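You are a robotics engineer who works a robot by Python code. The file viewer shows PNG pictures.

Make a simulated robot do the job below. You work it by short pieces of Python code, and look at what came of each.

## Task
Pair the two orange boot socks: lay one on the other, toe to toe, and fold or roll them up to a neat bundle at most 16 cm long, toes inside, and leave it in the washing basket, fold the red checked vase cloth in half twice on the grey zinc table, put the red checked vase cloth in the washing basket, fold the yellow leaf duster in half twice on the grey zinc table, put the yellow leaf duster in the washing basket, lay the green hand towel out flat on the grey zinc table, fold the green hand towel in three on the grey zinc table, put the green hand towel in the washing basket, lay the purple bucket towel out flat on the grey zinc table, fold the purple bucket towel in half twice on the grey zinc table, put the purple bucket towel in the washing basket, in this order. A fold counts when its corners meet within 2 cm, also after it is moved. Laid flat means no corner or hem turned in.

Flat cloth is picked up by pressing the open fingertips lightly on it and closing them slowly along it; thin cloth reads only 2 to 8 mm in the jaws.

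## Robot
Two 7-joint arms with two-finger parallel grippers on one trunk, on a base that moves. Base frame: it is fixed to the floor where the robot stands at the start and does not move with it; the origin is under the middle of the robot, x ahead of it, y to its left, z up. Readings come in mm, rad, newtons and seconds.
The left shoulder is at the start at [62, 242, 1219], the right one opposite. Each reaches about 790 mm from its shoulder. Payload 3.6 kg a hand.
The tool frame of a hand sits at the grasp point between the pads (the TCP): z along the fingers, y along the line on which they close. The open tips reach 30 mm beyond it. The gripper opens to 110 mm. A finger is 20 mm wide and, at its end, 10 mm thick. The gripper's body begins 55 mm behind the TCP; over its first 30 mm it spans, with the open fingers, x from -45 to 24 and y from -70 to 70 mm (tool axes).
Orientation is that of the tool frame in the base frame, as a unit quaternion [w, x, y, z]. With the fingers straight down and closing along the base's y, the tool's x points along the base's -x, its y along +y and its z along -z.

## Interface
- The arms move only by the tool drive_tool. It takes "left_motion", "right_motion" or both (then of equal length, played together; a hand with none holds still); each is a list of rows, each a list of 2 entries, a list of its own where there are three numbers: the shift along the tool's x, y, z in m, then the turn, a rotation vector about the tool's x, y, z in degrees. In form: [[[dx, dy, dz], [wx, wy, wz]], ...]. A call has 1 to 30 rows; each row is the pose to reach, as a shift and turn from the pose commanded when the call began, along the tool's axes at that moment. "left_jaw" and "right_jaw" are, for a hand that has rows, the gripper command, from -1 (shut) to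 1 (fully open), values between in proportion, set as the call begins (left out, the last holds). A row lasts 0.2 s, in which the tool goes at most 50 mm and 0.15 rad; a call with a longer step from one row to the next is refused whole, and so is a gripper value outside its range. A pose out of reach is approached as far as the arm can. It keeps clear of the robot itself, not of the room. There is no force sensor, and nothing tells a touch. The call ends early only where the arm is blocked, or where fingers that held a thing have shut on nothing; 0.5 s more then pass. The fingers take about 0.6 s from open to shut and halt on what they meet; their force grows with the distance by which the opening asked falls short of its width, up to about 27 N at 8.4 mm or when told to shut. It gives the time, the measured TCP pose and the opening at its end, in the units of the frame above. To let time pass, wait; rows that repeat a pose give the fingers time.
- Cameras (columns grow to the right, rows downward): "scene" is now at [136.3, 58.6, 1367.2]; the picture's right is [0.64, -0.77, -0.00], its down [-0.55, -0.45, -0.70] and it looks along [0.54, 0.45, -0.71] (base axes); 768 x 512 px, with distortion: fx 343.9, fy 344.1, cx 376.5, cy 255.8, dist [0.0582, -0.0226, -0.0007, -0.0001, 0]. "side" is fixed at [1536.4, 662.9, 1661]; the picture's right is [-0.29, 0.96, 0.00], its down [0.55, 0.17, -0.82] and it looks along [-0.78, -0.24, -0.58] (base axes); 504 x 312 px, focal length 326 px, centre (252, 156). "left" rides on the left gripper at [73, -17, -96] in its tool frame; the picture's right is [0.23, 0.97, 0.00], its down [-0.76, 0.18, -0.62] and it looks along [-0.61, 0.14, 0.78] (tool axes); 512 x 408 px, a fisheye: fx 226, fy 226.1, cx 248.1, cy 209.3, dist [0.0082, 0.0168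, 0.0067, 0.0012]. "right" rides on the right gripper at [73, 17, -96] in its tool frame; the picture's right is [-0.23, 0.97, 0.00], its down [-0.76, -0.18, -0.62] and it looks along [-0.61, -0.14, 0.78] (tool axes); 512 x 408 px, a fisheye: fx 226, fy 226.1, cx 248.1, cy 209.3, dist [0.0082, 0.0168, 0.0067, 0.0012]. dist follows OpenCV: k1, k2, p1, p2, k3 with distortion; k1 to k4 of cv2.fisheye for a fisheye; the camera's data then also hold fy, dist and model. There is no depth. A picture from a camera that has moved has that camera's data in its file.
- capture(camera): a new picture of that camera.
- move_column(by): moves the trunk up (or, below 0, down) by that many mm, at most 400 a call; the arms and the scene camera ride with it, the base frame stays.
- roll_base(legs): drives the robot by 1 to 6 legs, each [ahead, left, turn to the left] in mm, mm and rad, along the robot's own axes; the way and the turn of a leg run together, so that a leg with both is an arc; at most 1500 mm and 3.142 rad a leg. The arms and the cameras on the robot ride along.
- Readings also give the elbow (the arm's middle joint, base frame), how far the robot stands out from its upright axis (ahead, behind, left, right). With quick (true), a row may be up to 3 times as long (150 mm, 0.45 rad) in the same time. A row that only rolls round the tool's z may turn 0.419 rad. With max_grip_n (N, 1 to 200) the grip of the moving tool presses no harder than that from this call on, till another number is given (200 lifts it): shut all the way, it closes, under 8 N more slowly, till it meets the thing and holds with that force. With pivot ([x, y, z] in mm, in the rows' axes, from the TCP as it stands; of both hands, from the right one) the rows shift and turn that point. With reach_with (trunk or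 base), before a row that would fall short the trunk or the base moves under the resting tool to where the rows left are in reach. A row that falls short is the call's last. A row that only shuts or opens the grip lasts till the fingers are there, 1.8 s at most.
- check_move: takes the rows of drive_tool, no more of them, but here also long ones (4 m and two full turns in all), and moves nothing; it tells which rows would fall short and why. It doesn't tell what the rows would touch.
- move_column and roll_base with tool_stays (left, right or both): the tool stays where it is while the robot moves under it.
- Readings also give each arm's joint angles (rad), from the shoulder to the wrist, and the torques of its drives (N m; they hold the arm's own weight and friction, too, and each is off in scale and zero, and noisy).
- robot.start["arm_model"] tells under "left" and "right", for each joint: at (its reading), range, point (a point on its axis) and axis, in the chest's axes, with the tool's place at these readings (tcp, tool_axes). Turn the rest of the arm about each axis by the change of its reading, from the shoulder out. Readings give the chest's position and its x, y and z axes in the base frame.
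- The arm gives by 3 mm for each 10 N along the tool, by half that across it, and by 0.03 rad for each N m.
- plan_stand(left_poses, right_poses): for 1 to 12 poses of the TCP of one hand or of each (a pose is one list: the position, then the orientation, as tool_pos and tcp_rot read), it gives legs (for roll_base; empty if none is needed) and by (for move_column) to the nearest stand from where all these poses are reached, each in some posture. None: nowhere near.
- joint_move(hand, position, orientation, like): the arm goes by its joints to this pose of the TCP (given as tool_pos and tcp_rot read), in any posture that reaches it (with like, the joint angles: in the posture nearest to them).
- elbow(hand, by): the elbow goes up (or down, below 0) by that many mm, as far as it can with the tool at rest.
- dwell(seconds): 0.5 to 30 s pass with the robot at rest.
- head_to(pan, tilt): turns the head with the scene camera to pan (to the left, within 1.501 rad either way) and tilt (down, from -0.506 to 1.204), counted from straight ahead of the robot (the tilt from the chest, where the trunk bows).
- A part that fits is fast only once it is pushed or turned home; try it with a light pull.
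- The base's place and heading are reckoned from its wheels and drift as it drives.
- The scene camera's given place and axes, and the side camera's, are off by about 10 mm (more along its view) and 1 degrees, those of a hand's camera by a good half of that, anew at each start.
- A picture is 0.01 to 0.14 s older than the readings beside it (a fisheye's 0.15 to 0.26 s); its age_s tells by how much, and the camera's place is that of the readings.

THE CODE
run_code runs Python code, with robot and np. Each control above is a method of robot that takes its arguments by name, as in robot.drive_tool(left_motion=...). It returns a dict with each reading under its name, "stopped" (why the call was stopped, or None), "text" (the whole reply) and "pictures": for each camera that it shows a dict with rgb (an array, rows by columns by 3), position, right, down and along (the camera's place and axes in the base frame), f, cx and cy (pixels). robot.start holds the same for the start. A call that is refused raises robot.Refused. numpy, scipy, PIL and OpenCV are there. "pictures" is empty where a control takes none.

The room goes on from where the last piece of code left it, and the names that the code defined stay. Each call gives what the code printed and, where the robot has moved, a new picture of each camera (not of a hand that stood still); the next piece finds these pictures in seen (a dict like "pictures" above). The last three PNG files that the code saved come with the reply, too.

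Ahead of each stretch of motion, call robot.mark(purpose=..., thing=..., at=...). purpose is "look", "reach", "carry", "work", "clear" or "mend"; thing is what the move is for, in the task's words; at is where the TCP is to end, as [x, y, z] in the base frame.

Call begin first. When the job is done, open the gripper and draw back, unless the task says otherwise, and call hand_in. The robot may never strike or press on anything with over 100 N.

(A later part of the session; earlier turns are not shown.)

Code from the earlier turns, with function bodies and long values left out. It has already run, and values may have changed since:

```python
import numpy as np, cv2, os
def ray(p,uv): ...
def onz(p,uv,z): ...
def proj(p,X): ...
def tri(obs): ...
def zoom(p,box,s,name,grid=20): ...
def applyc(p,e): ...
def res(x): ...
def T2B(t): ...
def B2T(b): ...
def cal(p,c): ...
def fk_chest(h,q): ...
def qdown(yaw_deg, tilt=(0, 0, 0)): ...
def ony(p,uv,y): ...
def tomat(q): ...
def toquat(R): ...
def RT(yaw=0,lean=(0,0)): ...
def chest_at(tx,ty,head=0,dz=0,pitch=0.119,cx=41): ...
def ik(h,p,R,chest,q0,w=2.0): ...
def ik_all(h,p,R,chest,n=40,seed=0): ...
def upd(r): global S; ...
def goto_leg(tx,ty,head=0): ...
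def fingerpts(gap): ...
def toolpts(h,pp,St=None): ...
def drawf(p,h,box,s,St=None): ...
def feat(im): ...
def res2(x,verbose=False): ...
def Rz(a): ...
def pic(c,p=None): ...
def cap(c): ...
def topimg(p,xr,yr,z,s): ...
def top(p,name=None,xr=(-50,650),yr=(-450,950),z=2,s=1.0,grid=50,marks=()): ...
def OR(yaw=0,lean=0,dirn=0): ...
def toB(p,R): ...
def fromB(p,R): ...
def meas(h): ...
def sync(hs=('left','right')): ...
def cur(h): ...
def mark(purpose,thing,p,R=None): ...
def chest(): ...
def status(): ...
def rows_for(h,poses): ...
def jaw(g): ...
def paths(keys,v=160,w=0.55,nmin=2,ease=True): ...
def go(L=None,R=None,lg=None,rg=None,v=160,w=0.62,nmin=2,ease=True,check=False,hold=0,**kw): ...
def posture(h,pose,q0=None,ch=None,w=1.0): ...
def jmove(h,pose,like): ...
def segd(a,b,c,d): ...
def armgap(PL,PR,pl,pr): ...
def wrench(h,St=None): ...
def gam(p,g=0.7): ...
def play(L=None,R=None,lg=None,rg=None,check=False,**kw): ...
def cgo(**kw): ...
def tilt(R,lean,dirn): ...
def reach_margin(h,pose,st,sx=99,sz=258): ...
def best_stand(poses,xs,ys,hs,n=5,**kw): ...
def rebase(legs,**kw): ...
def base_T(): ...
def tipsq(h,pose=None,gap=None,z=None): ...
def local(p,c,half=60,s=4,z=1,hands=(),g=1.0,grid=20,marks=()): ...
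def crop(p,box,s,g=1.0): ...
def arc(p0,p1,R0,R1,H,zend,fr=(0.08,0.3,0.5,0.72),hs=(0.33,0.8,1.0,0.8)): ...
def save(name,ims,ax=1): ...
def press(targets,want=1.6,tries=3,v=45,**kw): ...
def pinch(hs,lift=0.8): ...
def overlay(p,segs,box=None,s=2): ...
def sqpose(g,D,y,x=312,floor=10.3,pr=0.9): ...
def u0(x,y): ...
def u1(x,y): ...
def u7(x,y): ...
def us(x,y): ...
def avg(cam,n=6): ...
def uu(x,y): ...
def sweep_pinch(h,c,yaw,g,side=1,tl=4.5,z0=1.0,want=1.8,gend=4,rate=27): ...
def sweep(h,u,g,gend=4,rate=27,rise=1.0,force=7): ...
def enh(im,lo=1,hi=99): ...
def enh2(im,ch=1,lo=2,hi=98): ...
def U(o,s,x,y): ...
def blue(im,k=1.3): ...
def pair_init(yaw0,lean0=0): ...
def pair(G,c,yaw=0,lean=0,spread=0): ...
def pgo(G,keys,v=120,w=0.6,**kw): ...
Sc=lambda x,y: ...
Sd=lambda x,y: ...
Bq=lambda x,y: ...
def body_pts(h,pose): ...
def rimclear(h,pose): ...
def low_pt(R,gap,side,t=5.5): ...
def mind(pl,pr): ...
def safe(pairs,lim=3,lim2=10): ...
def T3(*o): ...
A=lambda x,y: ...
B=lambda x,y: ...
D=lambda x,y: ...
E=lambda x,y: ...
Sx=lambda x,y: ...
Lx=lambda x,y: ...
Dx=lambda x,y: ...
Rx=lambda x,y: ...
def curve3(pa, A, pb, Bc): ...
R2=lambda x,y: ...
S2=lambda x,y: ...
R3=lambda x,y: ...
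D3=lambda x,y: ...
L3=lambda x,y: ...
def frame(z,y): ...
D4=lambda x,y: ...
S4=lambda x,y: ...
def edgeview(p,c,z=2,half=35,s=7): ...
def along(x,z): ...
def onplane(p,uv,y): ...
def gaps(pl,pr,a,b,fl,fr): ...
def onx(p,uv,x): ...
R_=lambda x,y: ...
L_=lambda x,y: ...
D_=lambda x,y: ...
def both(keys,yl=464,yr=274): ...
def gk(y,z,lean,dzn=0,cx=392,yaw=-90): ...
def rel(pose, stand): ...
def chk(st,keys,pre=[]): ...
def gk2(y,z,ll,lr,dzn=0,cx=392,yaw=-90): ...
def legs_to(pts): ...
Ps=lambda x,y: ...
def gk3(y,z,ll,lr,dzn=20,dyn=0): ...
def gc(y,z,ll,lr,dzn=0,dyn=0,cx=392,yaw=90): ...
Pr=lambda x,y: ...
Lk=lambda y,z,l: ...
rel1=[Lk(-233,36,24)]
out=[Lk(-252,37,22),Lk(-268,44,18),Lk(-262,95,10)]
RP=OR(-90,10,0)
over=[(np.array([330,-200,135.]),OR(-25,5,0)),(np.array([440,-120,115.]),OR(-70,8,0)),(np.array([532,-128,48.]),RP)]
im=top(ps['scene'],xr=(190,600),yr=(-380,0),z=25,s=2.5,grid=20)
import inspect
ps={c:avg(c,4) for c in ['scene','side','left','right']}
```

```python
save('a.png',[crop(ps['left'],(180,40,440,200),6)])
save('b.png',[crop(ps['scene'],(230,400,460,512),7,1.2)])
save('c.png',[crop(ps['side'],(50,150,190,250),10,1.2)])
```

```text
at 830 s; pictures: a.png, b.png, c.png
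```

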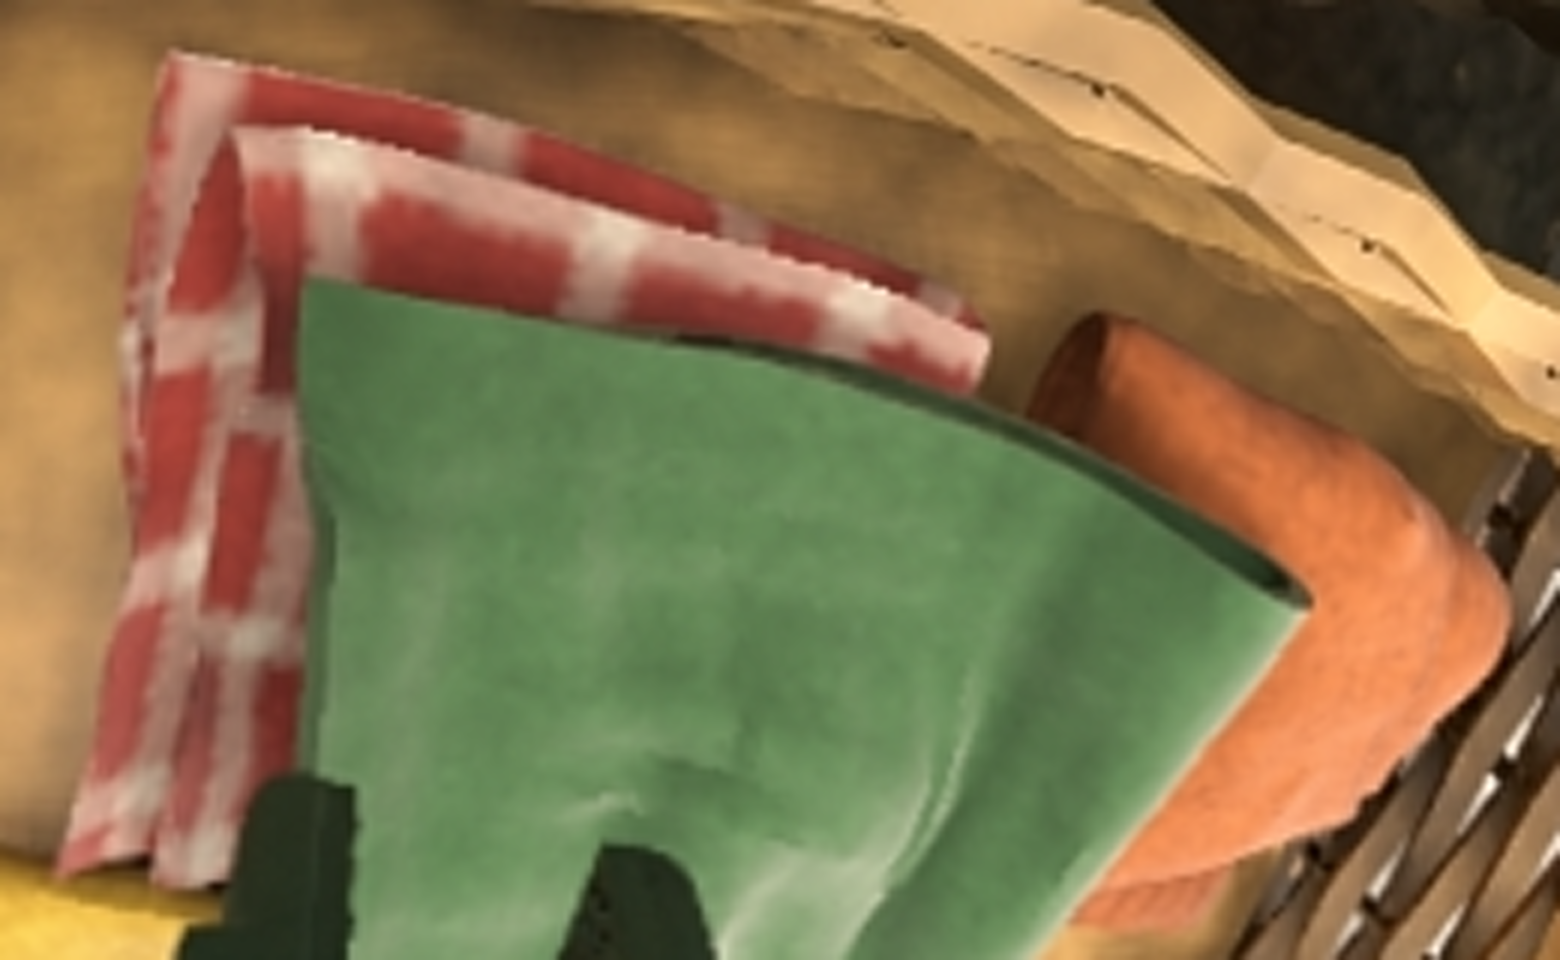

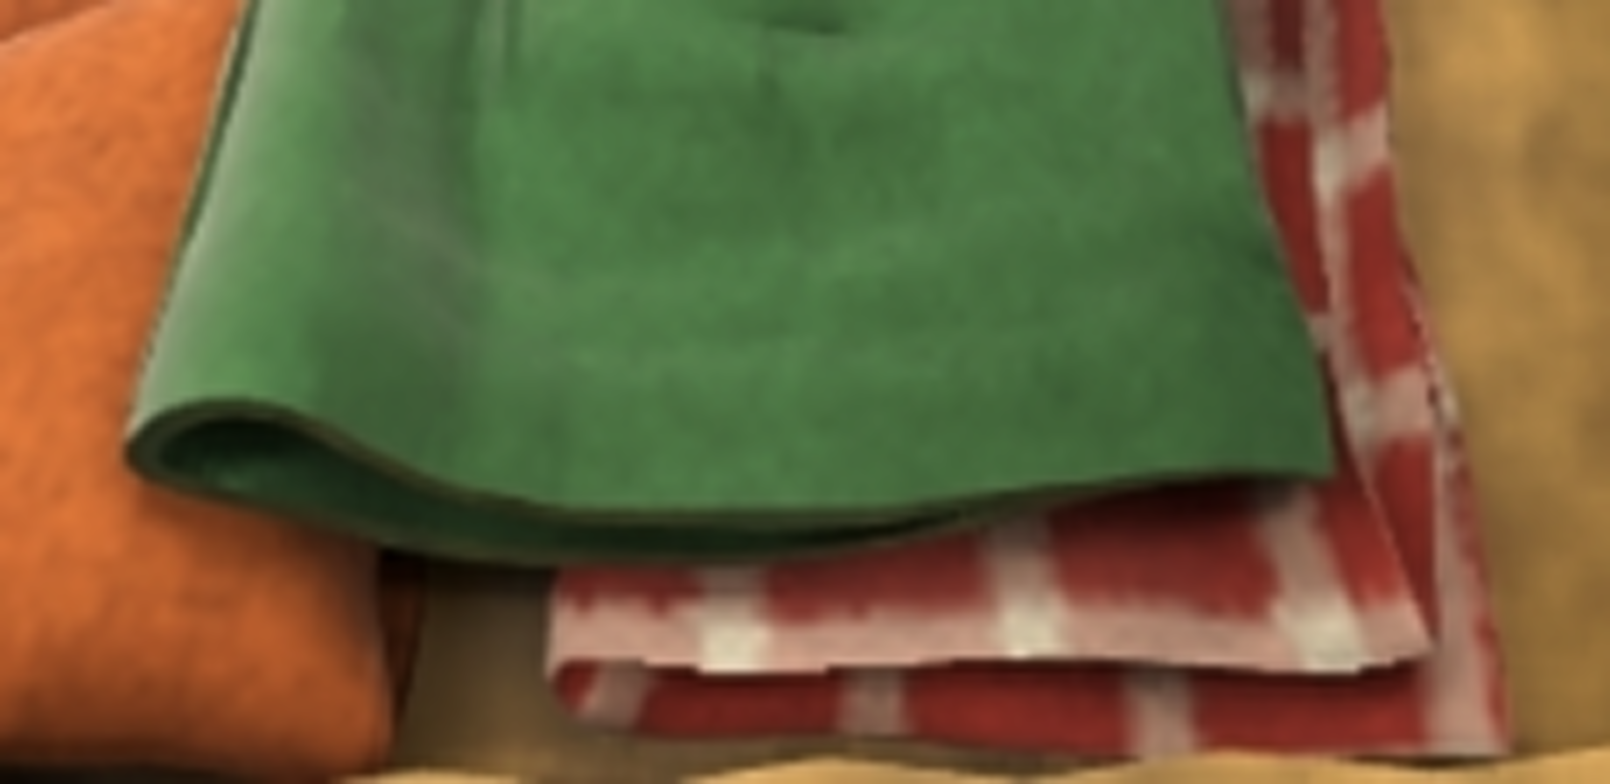

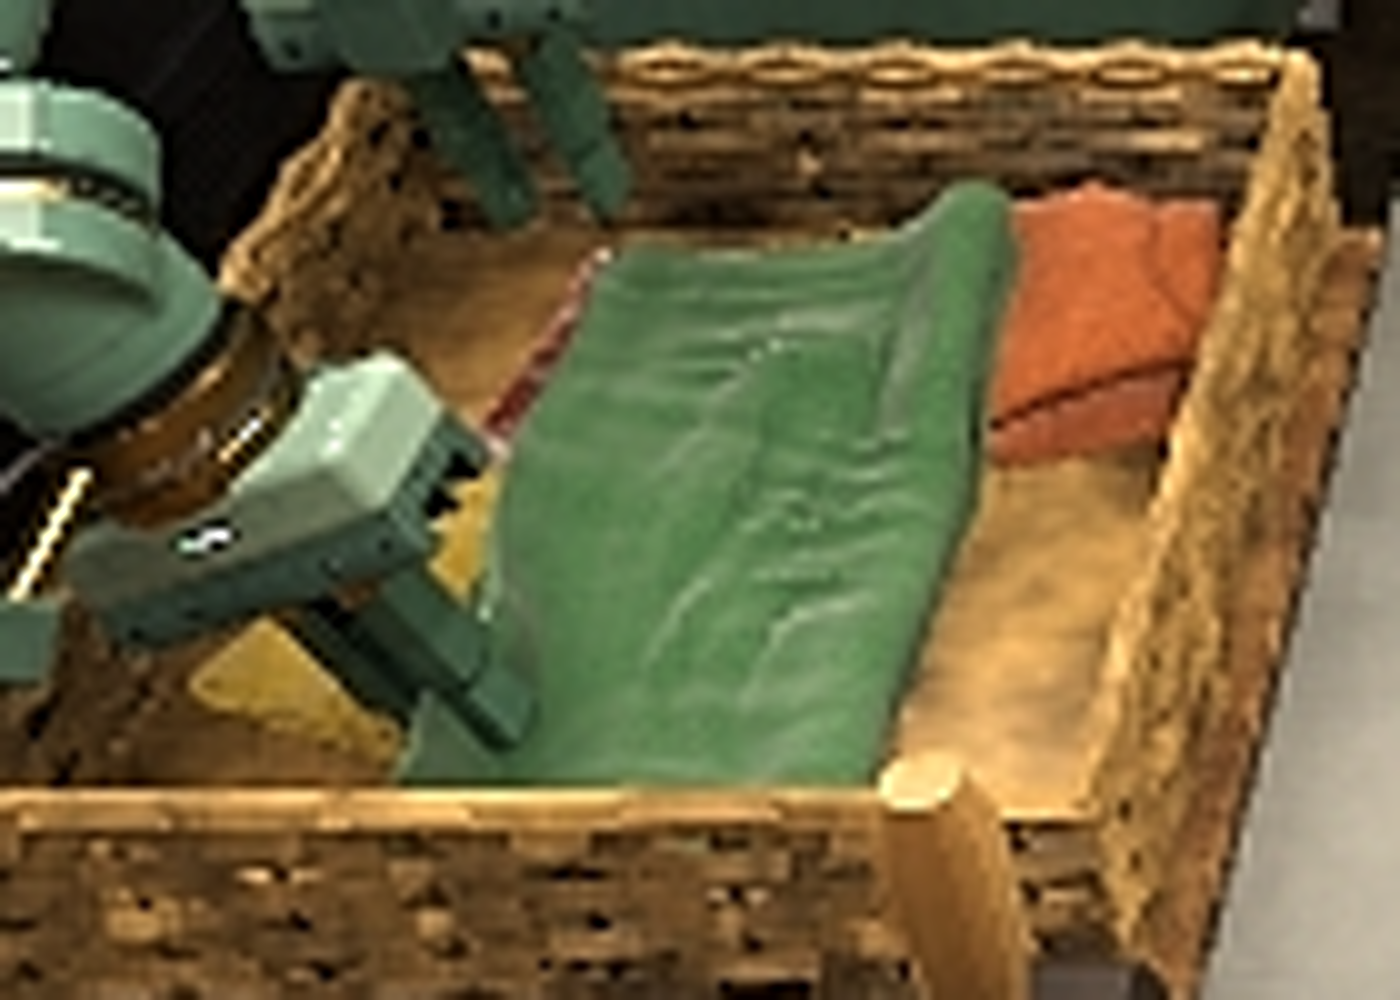

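```python
print(safe([(o,cur('right')) for o in over]))
mark('mend','green hand towel',over[-1][0],over[-1][1])
cgo(L=over,lg=0,v=150)
status()
ps={c:avg(c,4) for c in ['scene','side','left','right']}
save('a.png',[crop(ps['left'],(100,40,440,300),4)])
save('b.png',[crop(ps['right'],(60,40,330,260),5)])
```

```text
[(None, 215), (164, 235)] [(None, 83), (22, 115)] 90
[(None, 190), (123, 214)] [(None, 83), (22, 115)] 62
[(45, 121), (57, 150)] [(None, 83), (22, 115)] 34
True
left tip [ 530.8 -127.9   47.7] err [-1.2  0.1 -0.3] rot [-0.2  0.1 -0.1] gap 0.0 q [ 1.73  0.4  -1.45  1.37  1.96 -1.88 -0.  ] tau [15.4  0.3  4.5  1.6 -0.2  0.2  0.2] el [306.  94. 243.]
right tip [ 485.9 -234.4   29.2] err [-1.1 -0.4  1.2] rot [ 0.2  0.3 -0.2] gap 8.6 q [ 1.29  0.13 -0.81  1.34  1.85 -2.13 -1.48] tau [14.8 -1.8  5.1  2.9 -0.2  0.3 -0.1] el [ 292. -503.  126.]
at 833 s; pictures: scene, left, side, a.png, b.png
```

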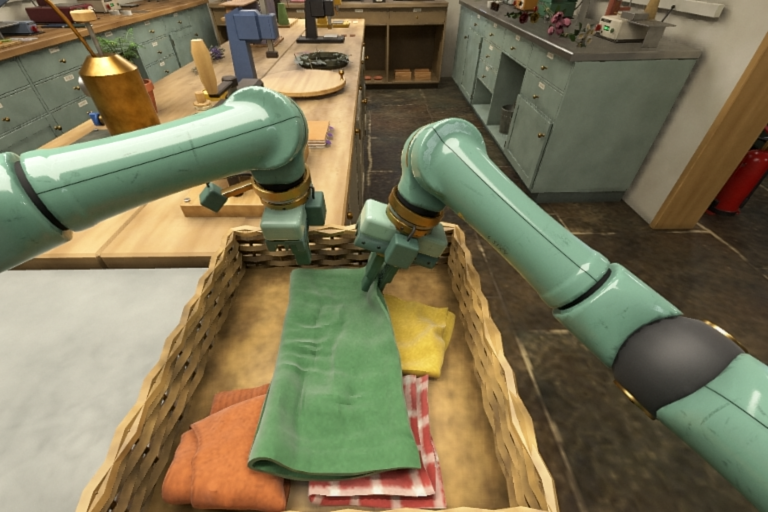

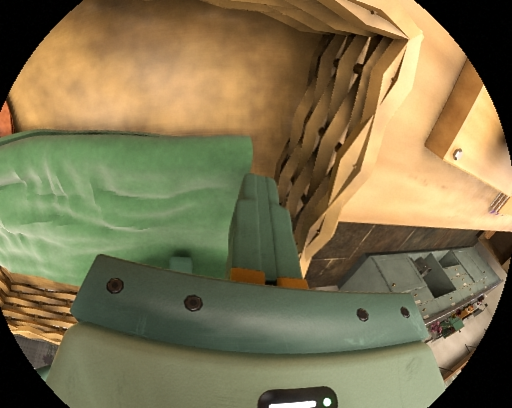

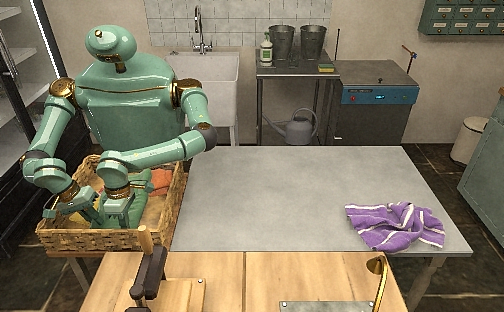

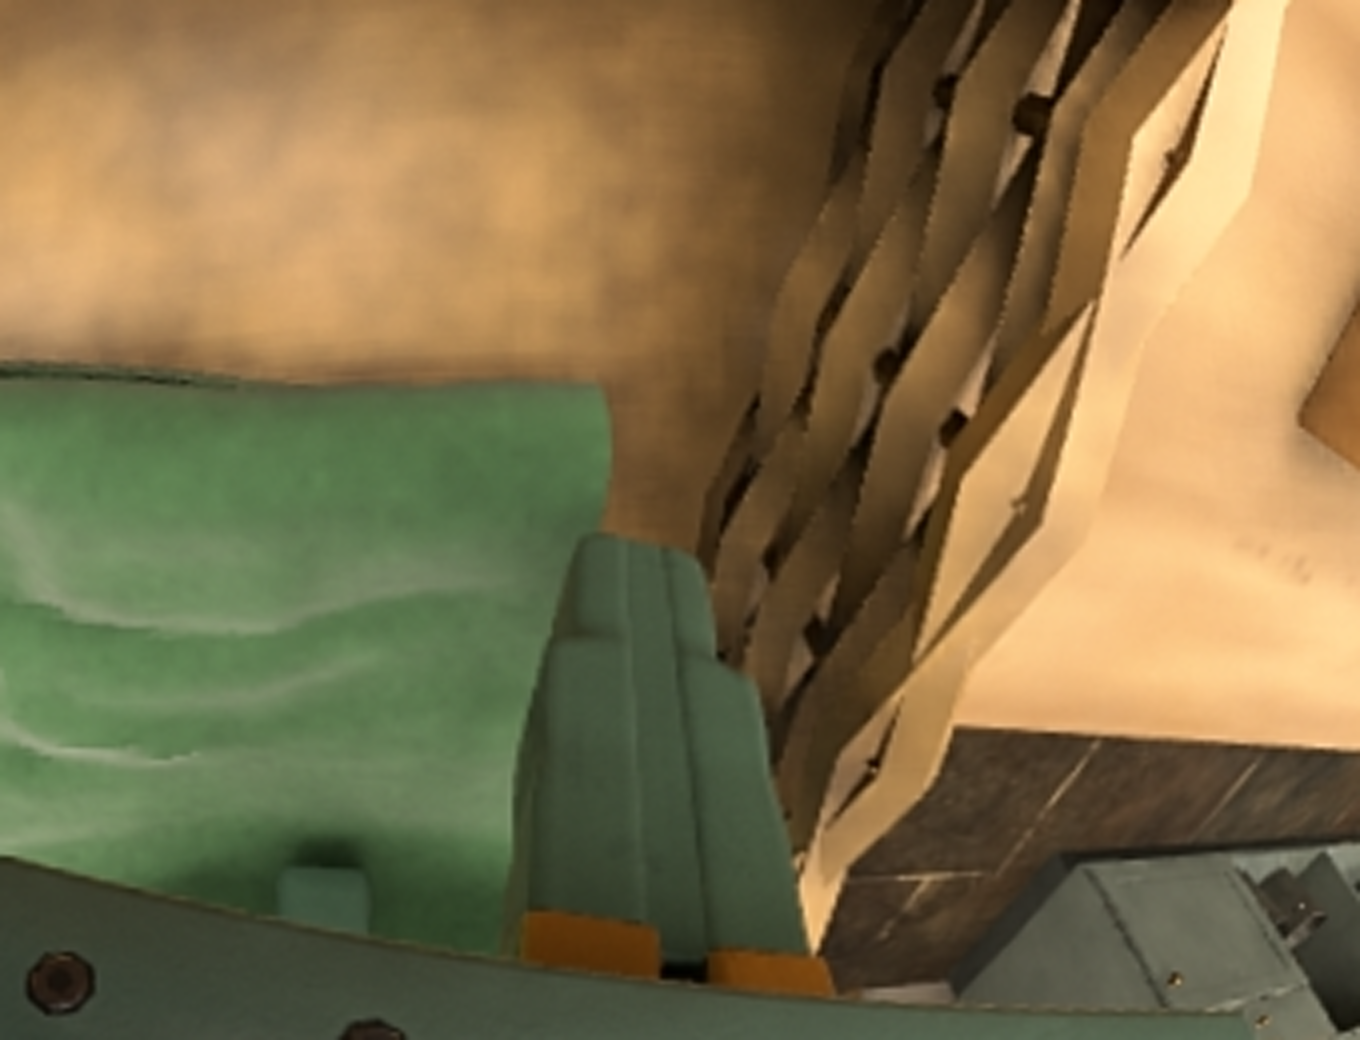

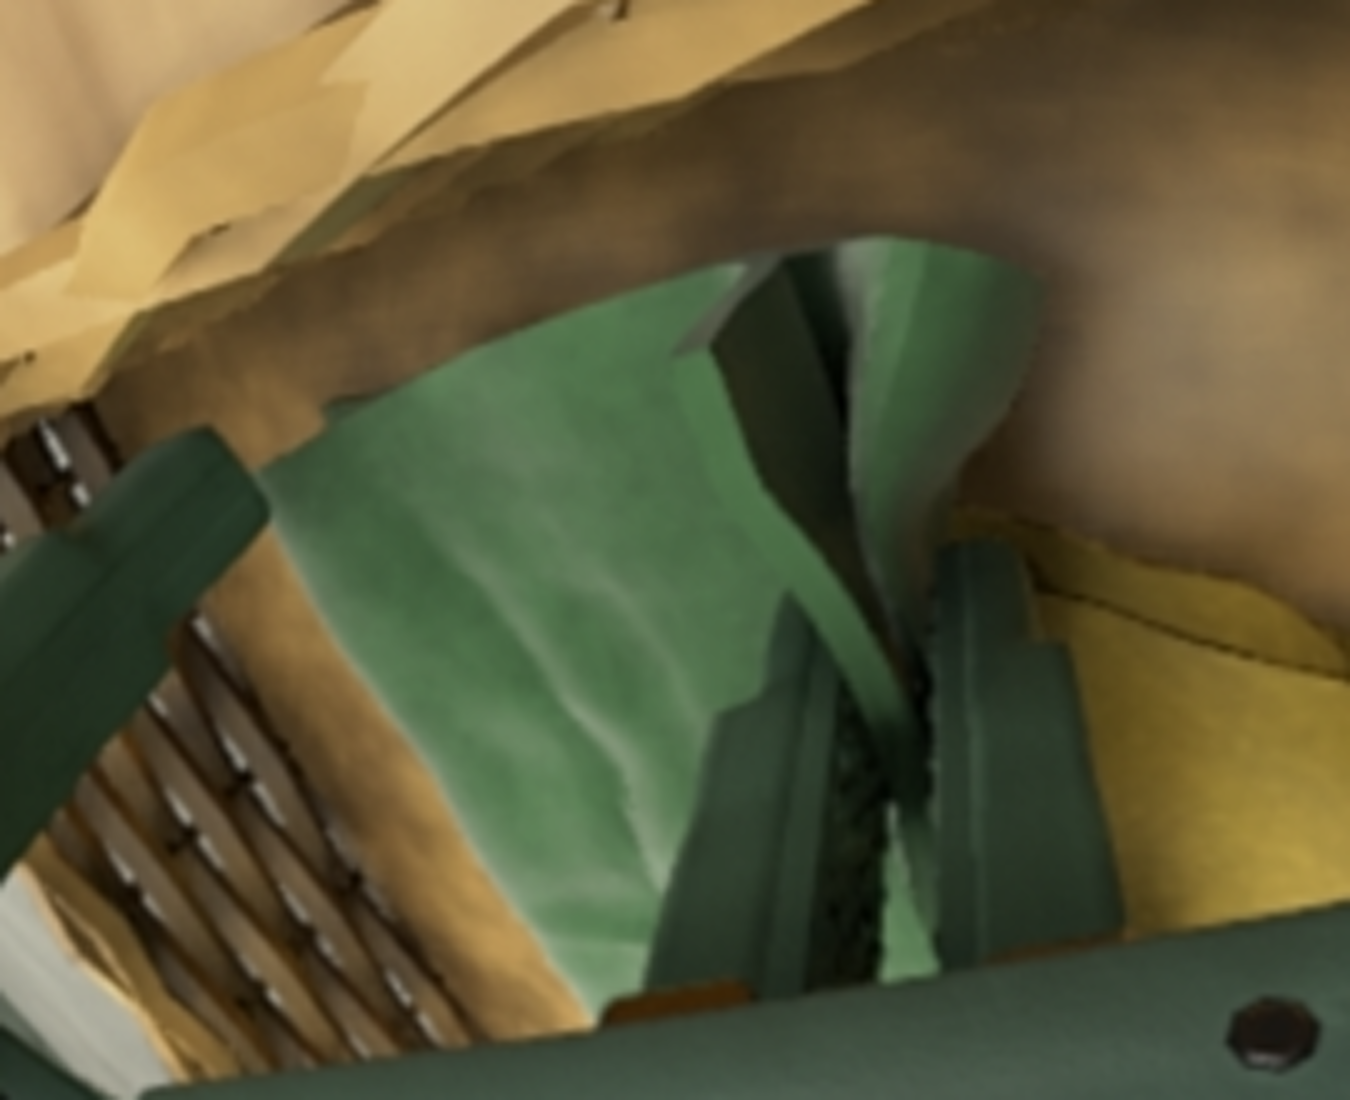

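```python
pl,pr=ps['left'],ps['right']
uvr=U((60,40),5,322,408)
for z in (10,13,16): print(z,onz(pr,[uvr],z).round(1), proj(pl,onz(pr,[uvr],z)).round(1))
print('strip end',onz(pr,[U((60,40),5,410,385)],13).round(1),onz(pr,[U((60,40),5,327,430)],13).round(1))
# crease b end
print(T3((pl,U((100,40),4,600,388)),(pr,U((60,40),5,258,472))))
print(T3((pl,U((100,40),4,611,430)),(pr,U((60,40),5,275,460))))
save('a.png',[crop(pl,(215,120,295,200),14,1.3)])
save('b.png',[crop(pr,(85,95,175,155),14,1.5)])
```

```text
10 [[ 529.1 -117.2   10. ]] [[245.1 145.7]]
13 [[ 529.6 -121.4   13. ]] [[245.1 152.7]]
16 [[ 530.1 -125.7   16. ]] [[245.  159.8]]
strip end [[ 528.6 -147.2   13. ]] [[ 525.3 -120.    13. ]]
(array([ 525.5, -105.4,   22. ]), array([2., 2.]))
(array([ 527.9, -112.7,   22.4]), array([3.2, 3.2]))
at 833 s; pictures: a.png, b.png
```

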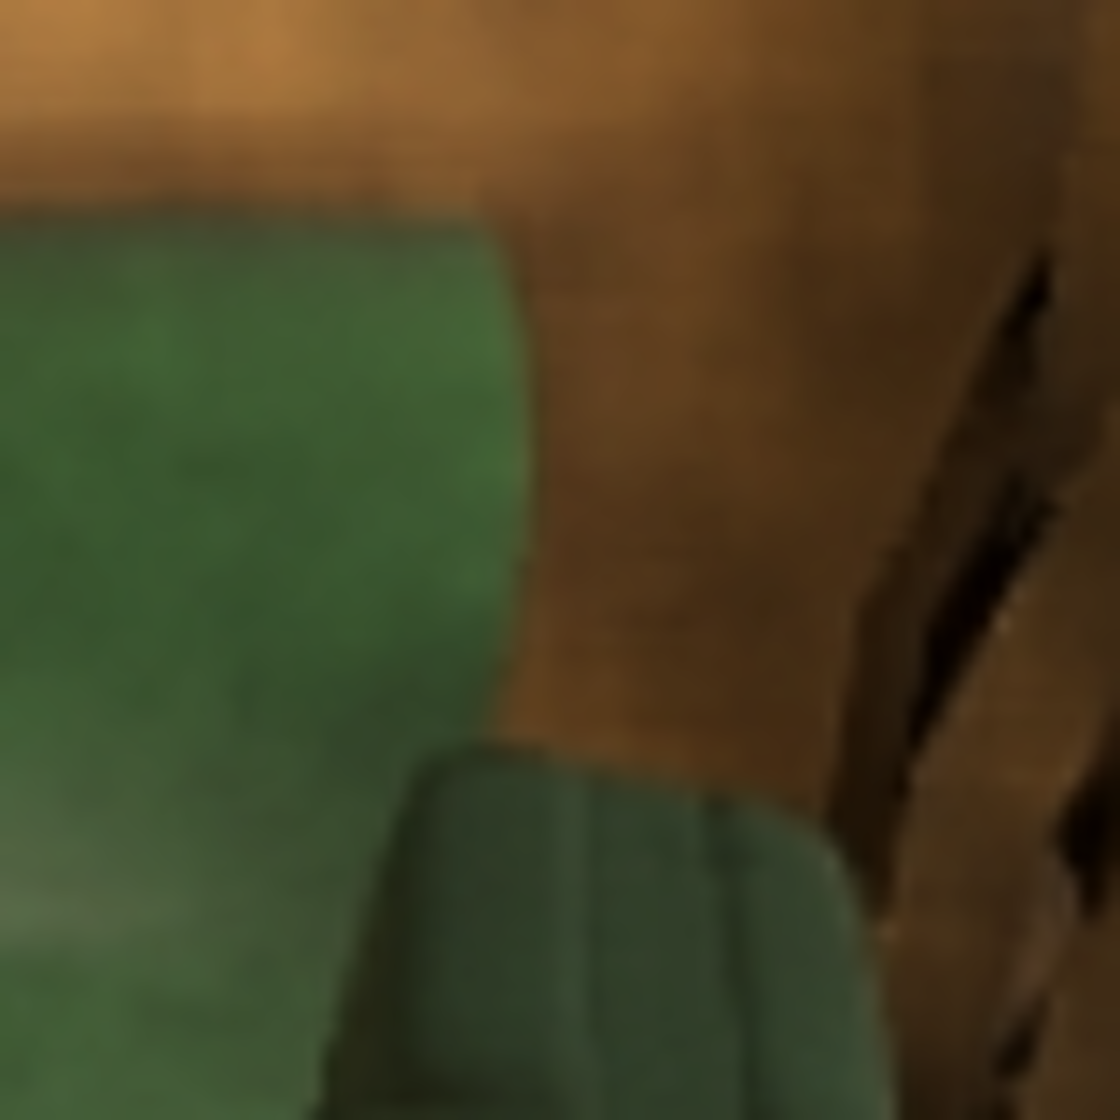

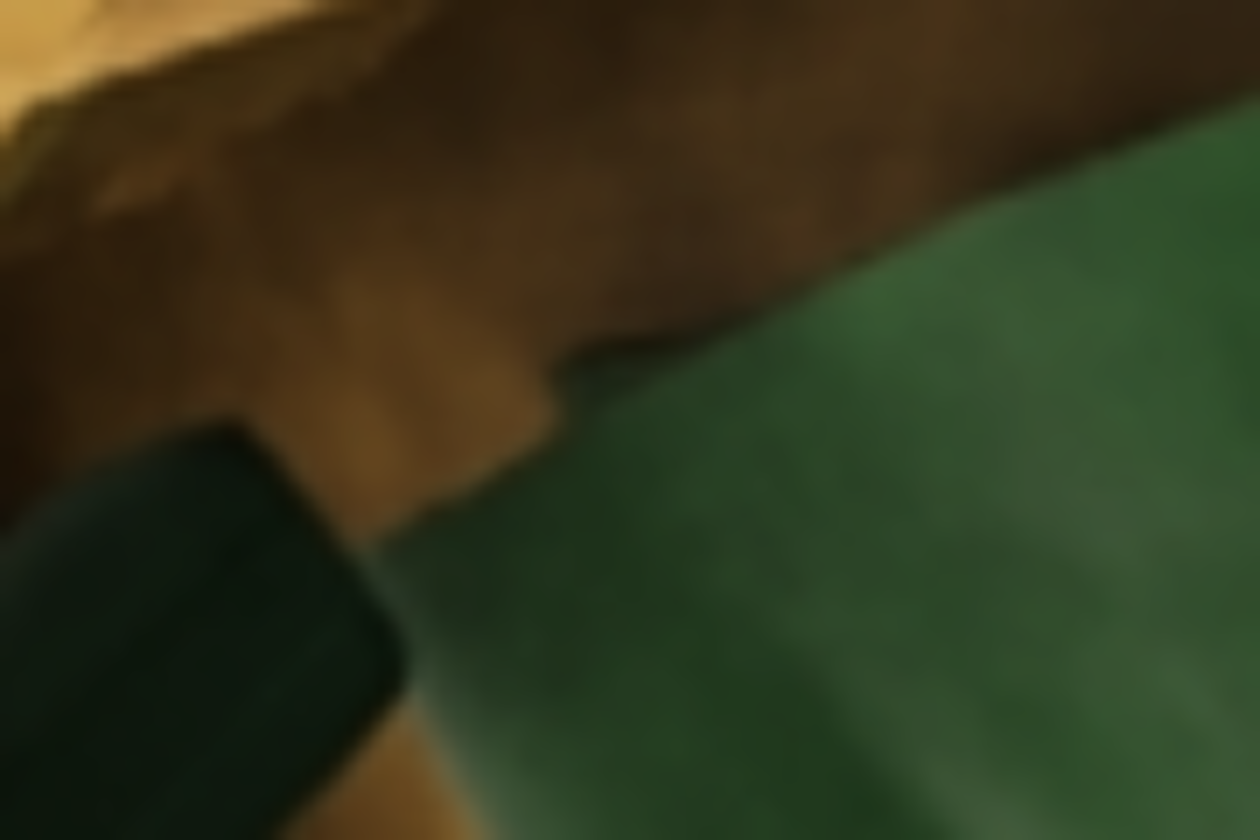

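```python
P1=(np.array([540.,-129,34]),RP); P2=(np.array([540.5,-129,18.5]),RP)
print(safe([(P1,cur('right')),(P2,cur('right'))]))
mark('mend','green hand towel',P2[0],RP)
cgo(L=[P1,P2],v=45)
status()
ps={c:avg(c,4) for c in ['left','right']}
pl,pr=ps['left'],ps['right']
save('a.png',[crop(pl,(195,120,315,220),12,1.3)])
save('b.png',[crop(pr,(85,85,185,155),14,1.5)])
```

```text
[(29, 107), (43, 136)] [(None, 83), (22, 115)] 33
[(13, 91), (27, 120)] [(None, 83), (22, 115)] 33
True
left tip [ 539.5 -129.2   19.4] err [-1.  -0.2  0.9] rot [-0.2 -0.1  0.1] gap 0.0 q [ 1.67  0.37 -1.45  1.32  1.88 -1.83 -0.06] tau [15.5  1.2  4.4  1.8 -0.1  0.   0.1] el [307.  86. 226.]
right tip [ 485.9 -234.4   29.1] err [-1.1 -0.4  1.1] rot [ 0.2  0.3 -0.2] gap 8.6 q [ 1.29  0.13 -0.81  1.34  1.85 -2.13 -1.48] tau [15.1 -1.4  5.2  3.1 -0.1  0.2 -0.1] el [ 292. -503.  126.]
at 835 s; pictures: scene, left, side, a.png, b.png
```

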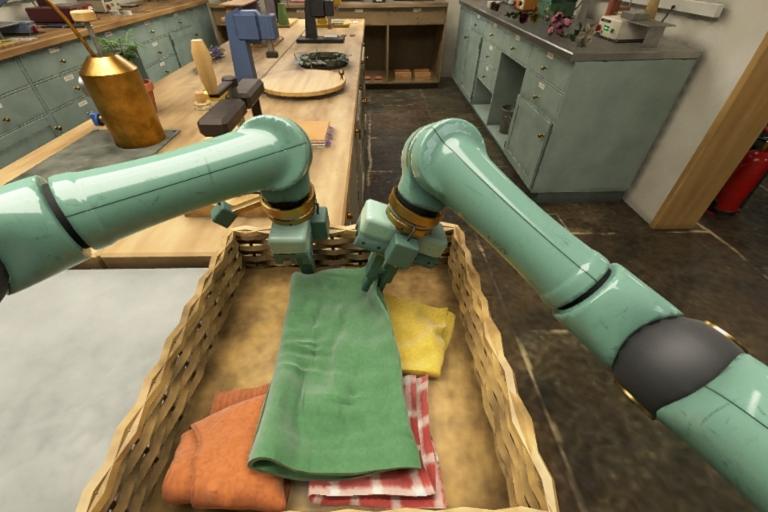

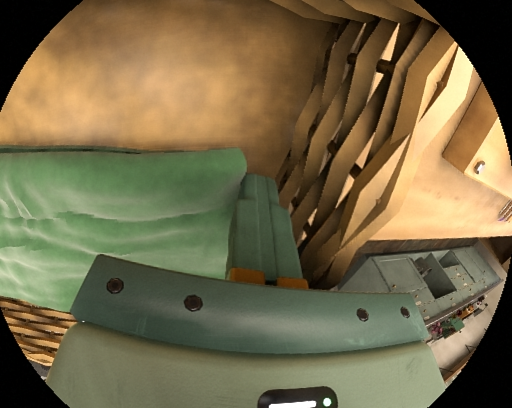

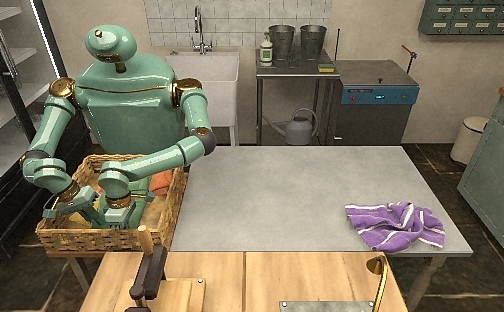

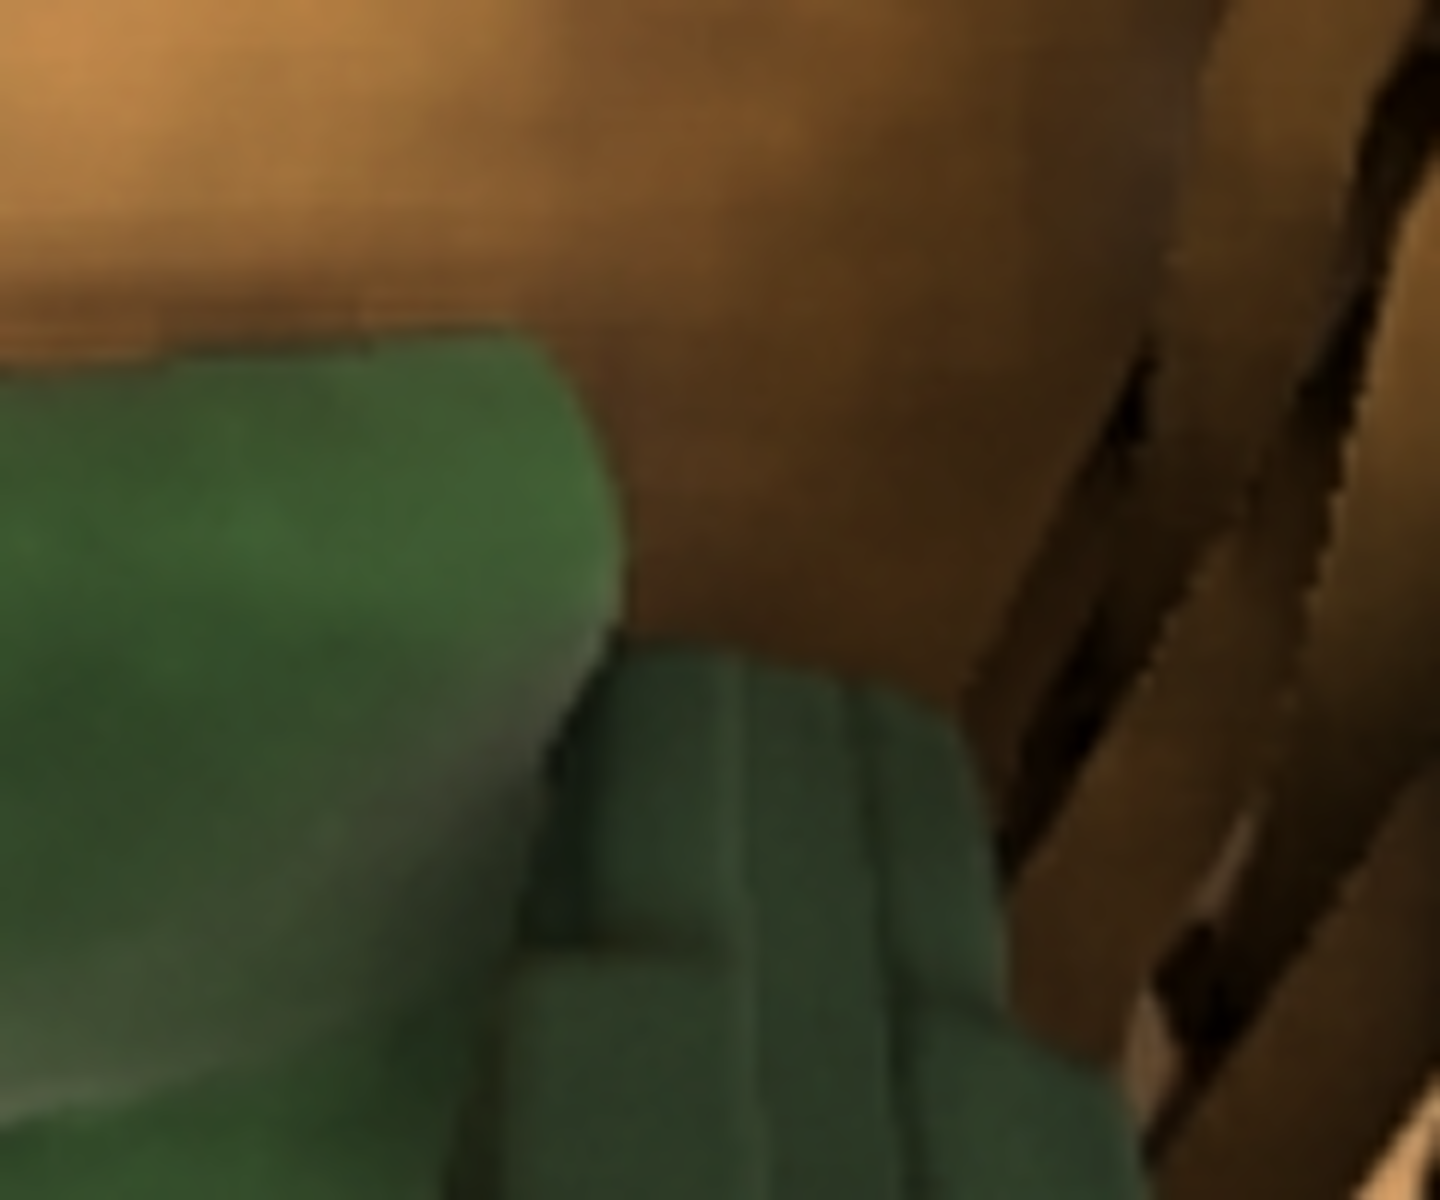

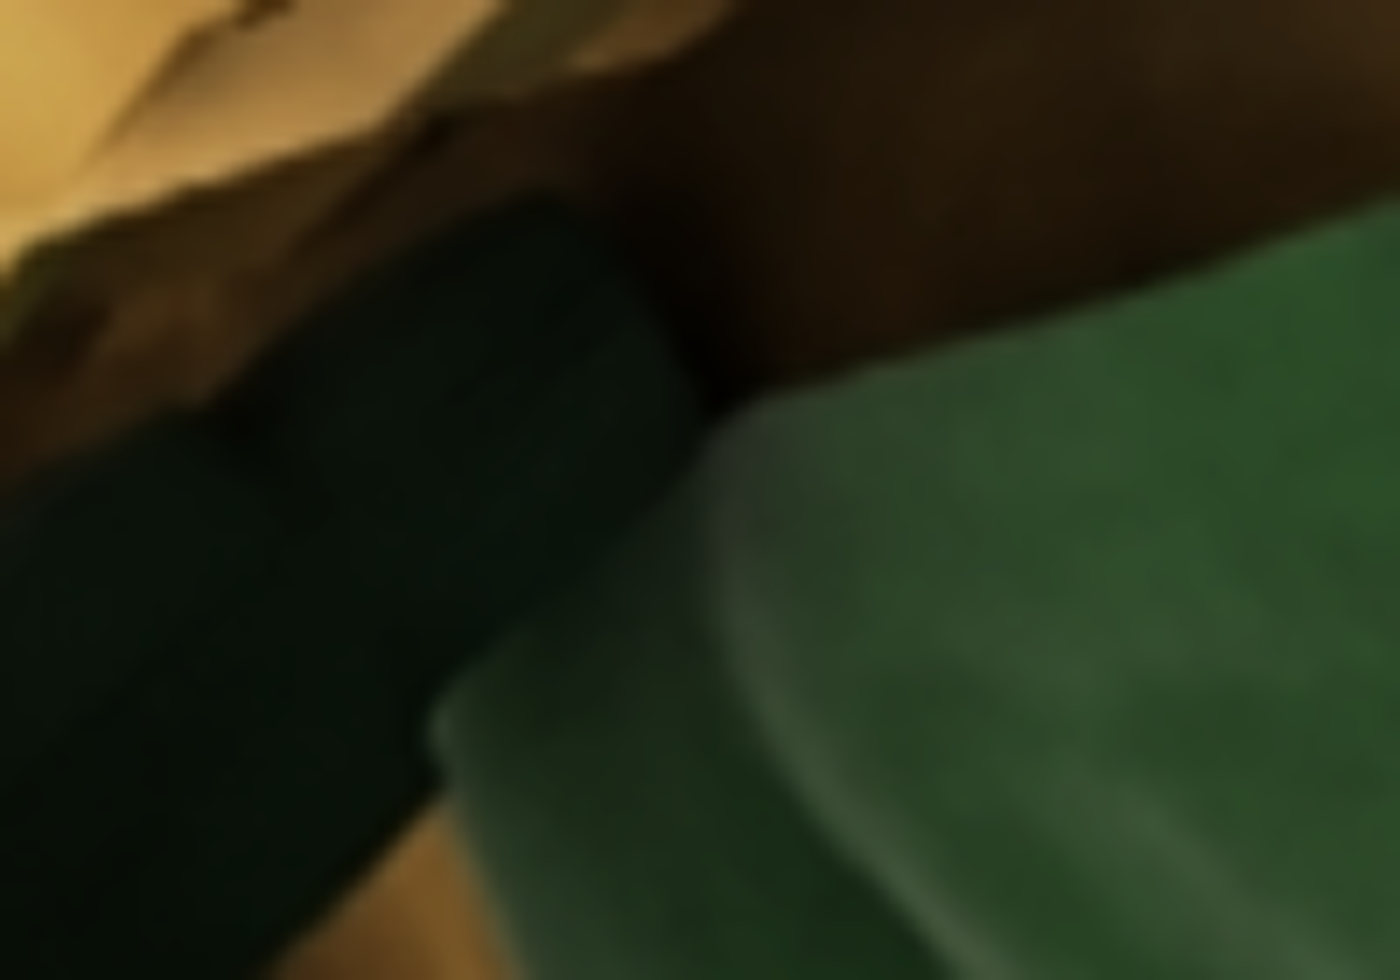

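```python
pl2,pr2=avg('left',10),avg('right',10)
save('a.png',[crop(pl2,(175,120,315,290),7,0.7)])
save('b.png',[crop(pr2,(85,75,215,175),11,0.55)])
sc=avg('scene',8)
save('c.png',[crop(sc,(270,240,390,320),12,0.8)])
```

```text
at 835 s; pictures: a.png, b.png, c.png
```

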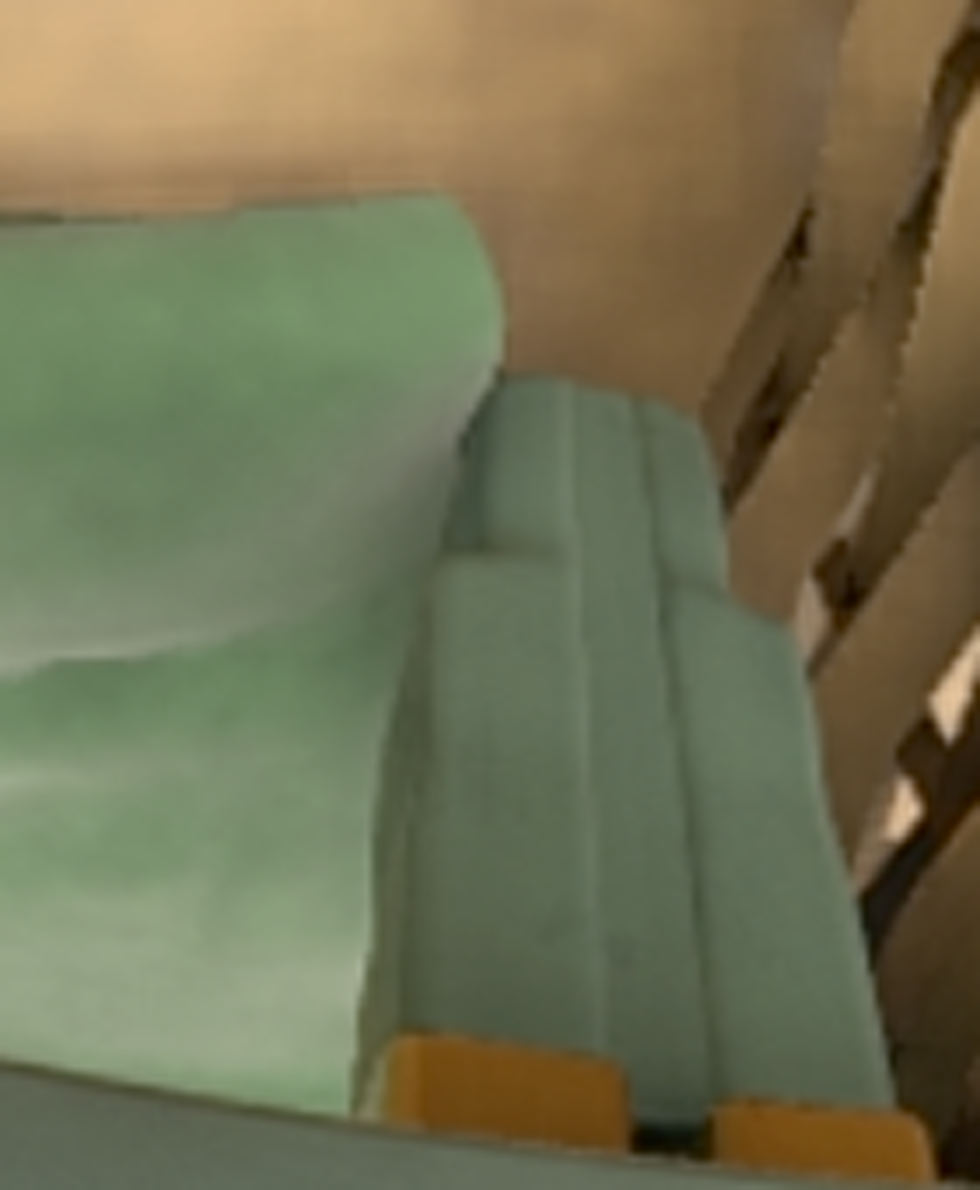

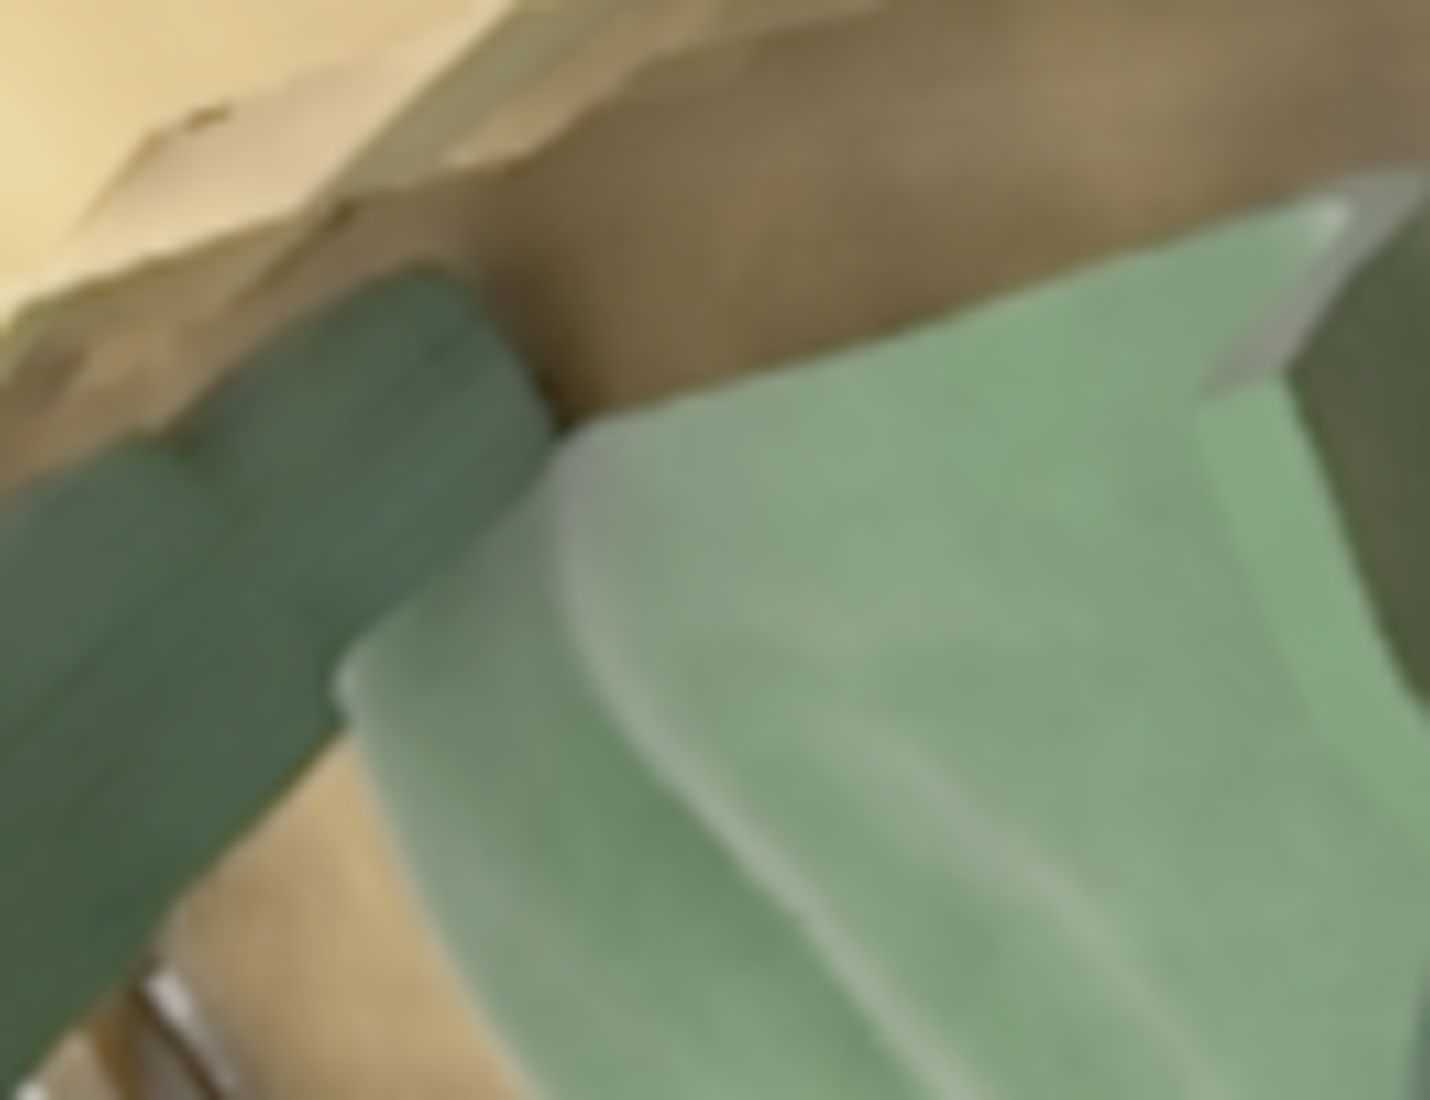

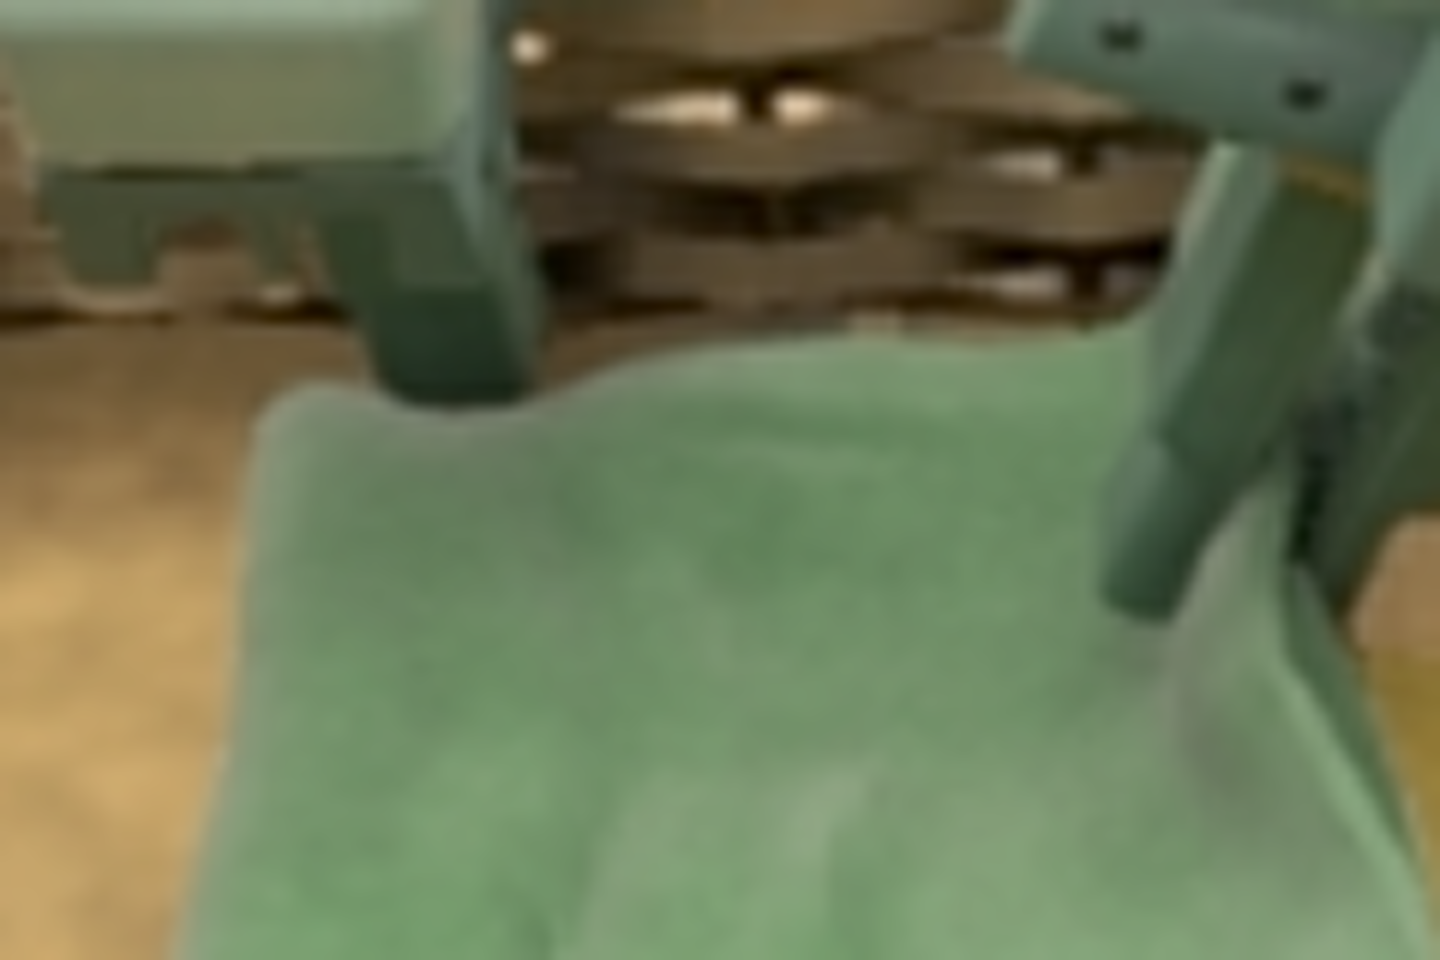

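```python
save('a.png',[crop(pl2,(0,125,270,185),6,0.8)])
print(pl2['position'])
im=top(gam(pl2,0.8),xr=(380,560),yr=(-170,-80),z=12,s=8,grid=10)
save('b.png',[im])
```

```text
[498.63864088 -55.49161947 131.8435468 ]
at 835 s; pictures: a.png, b.png
```

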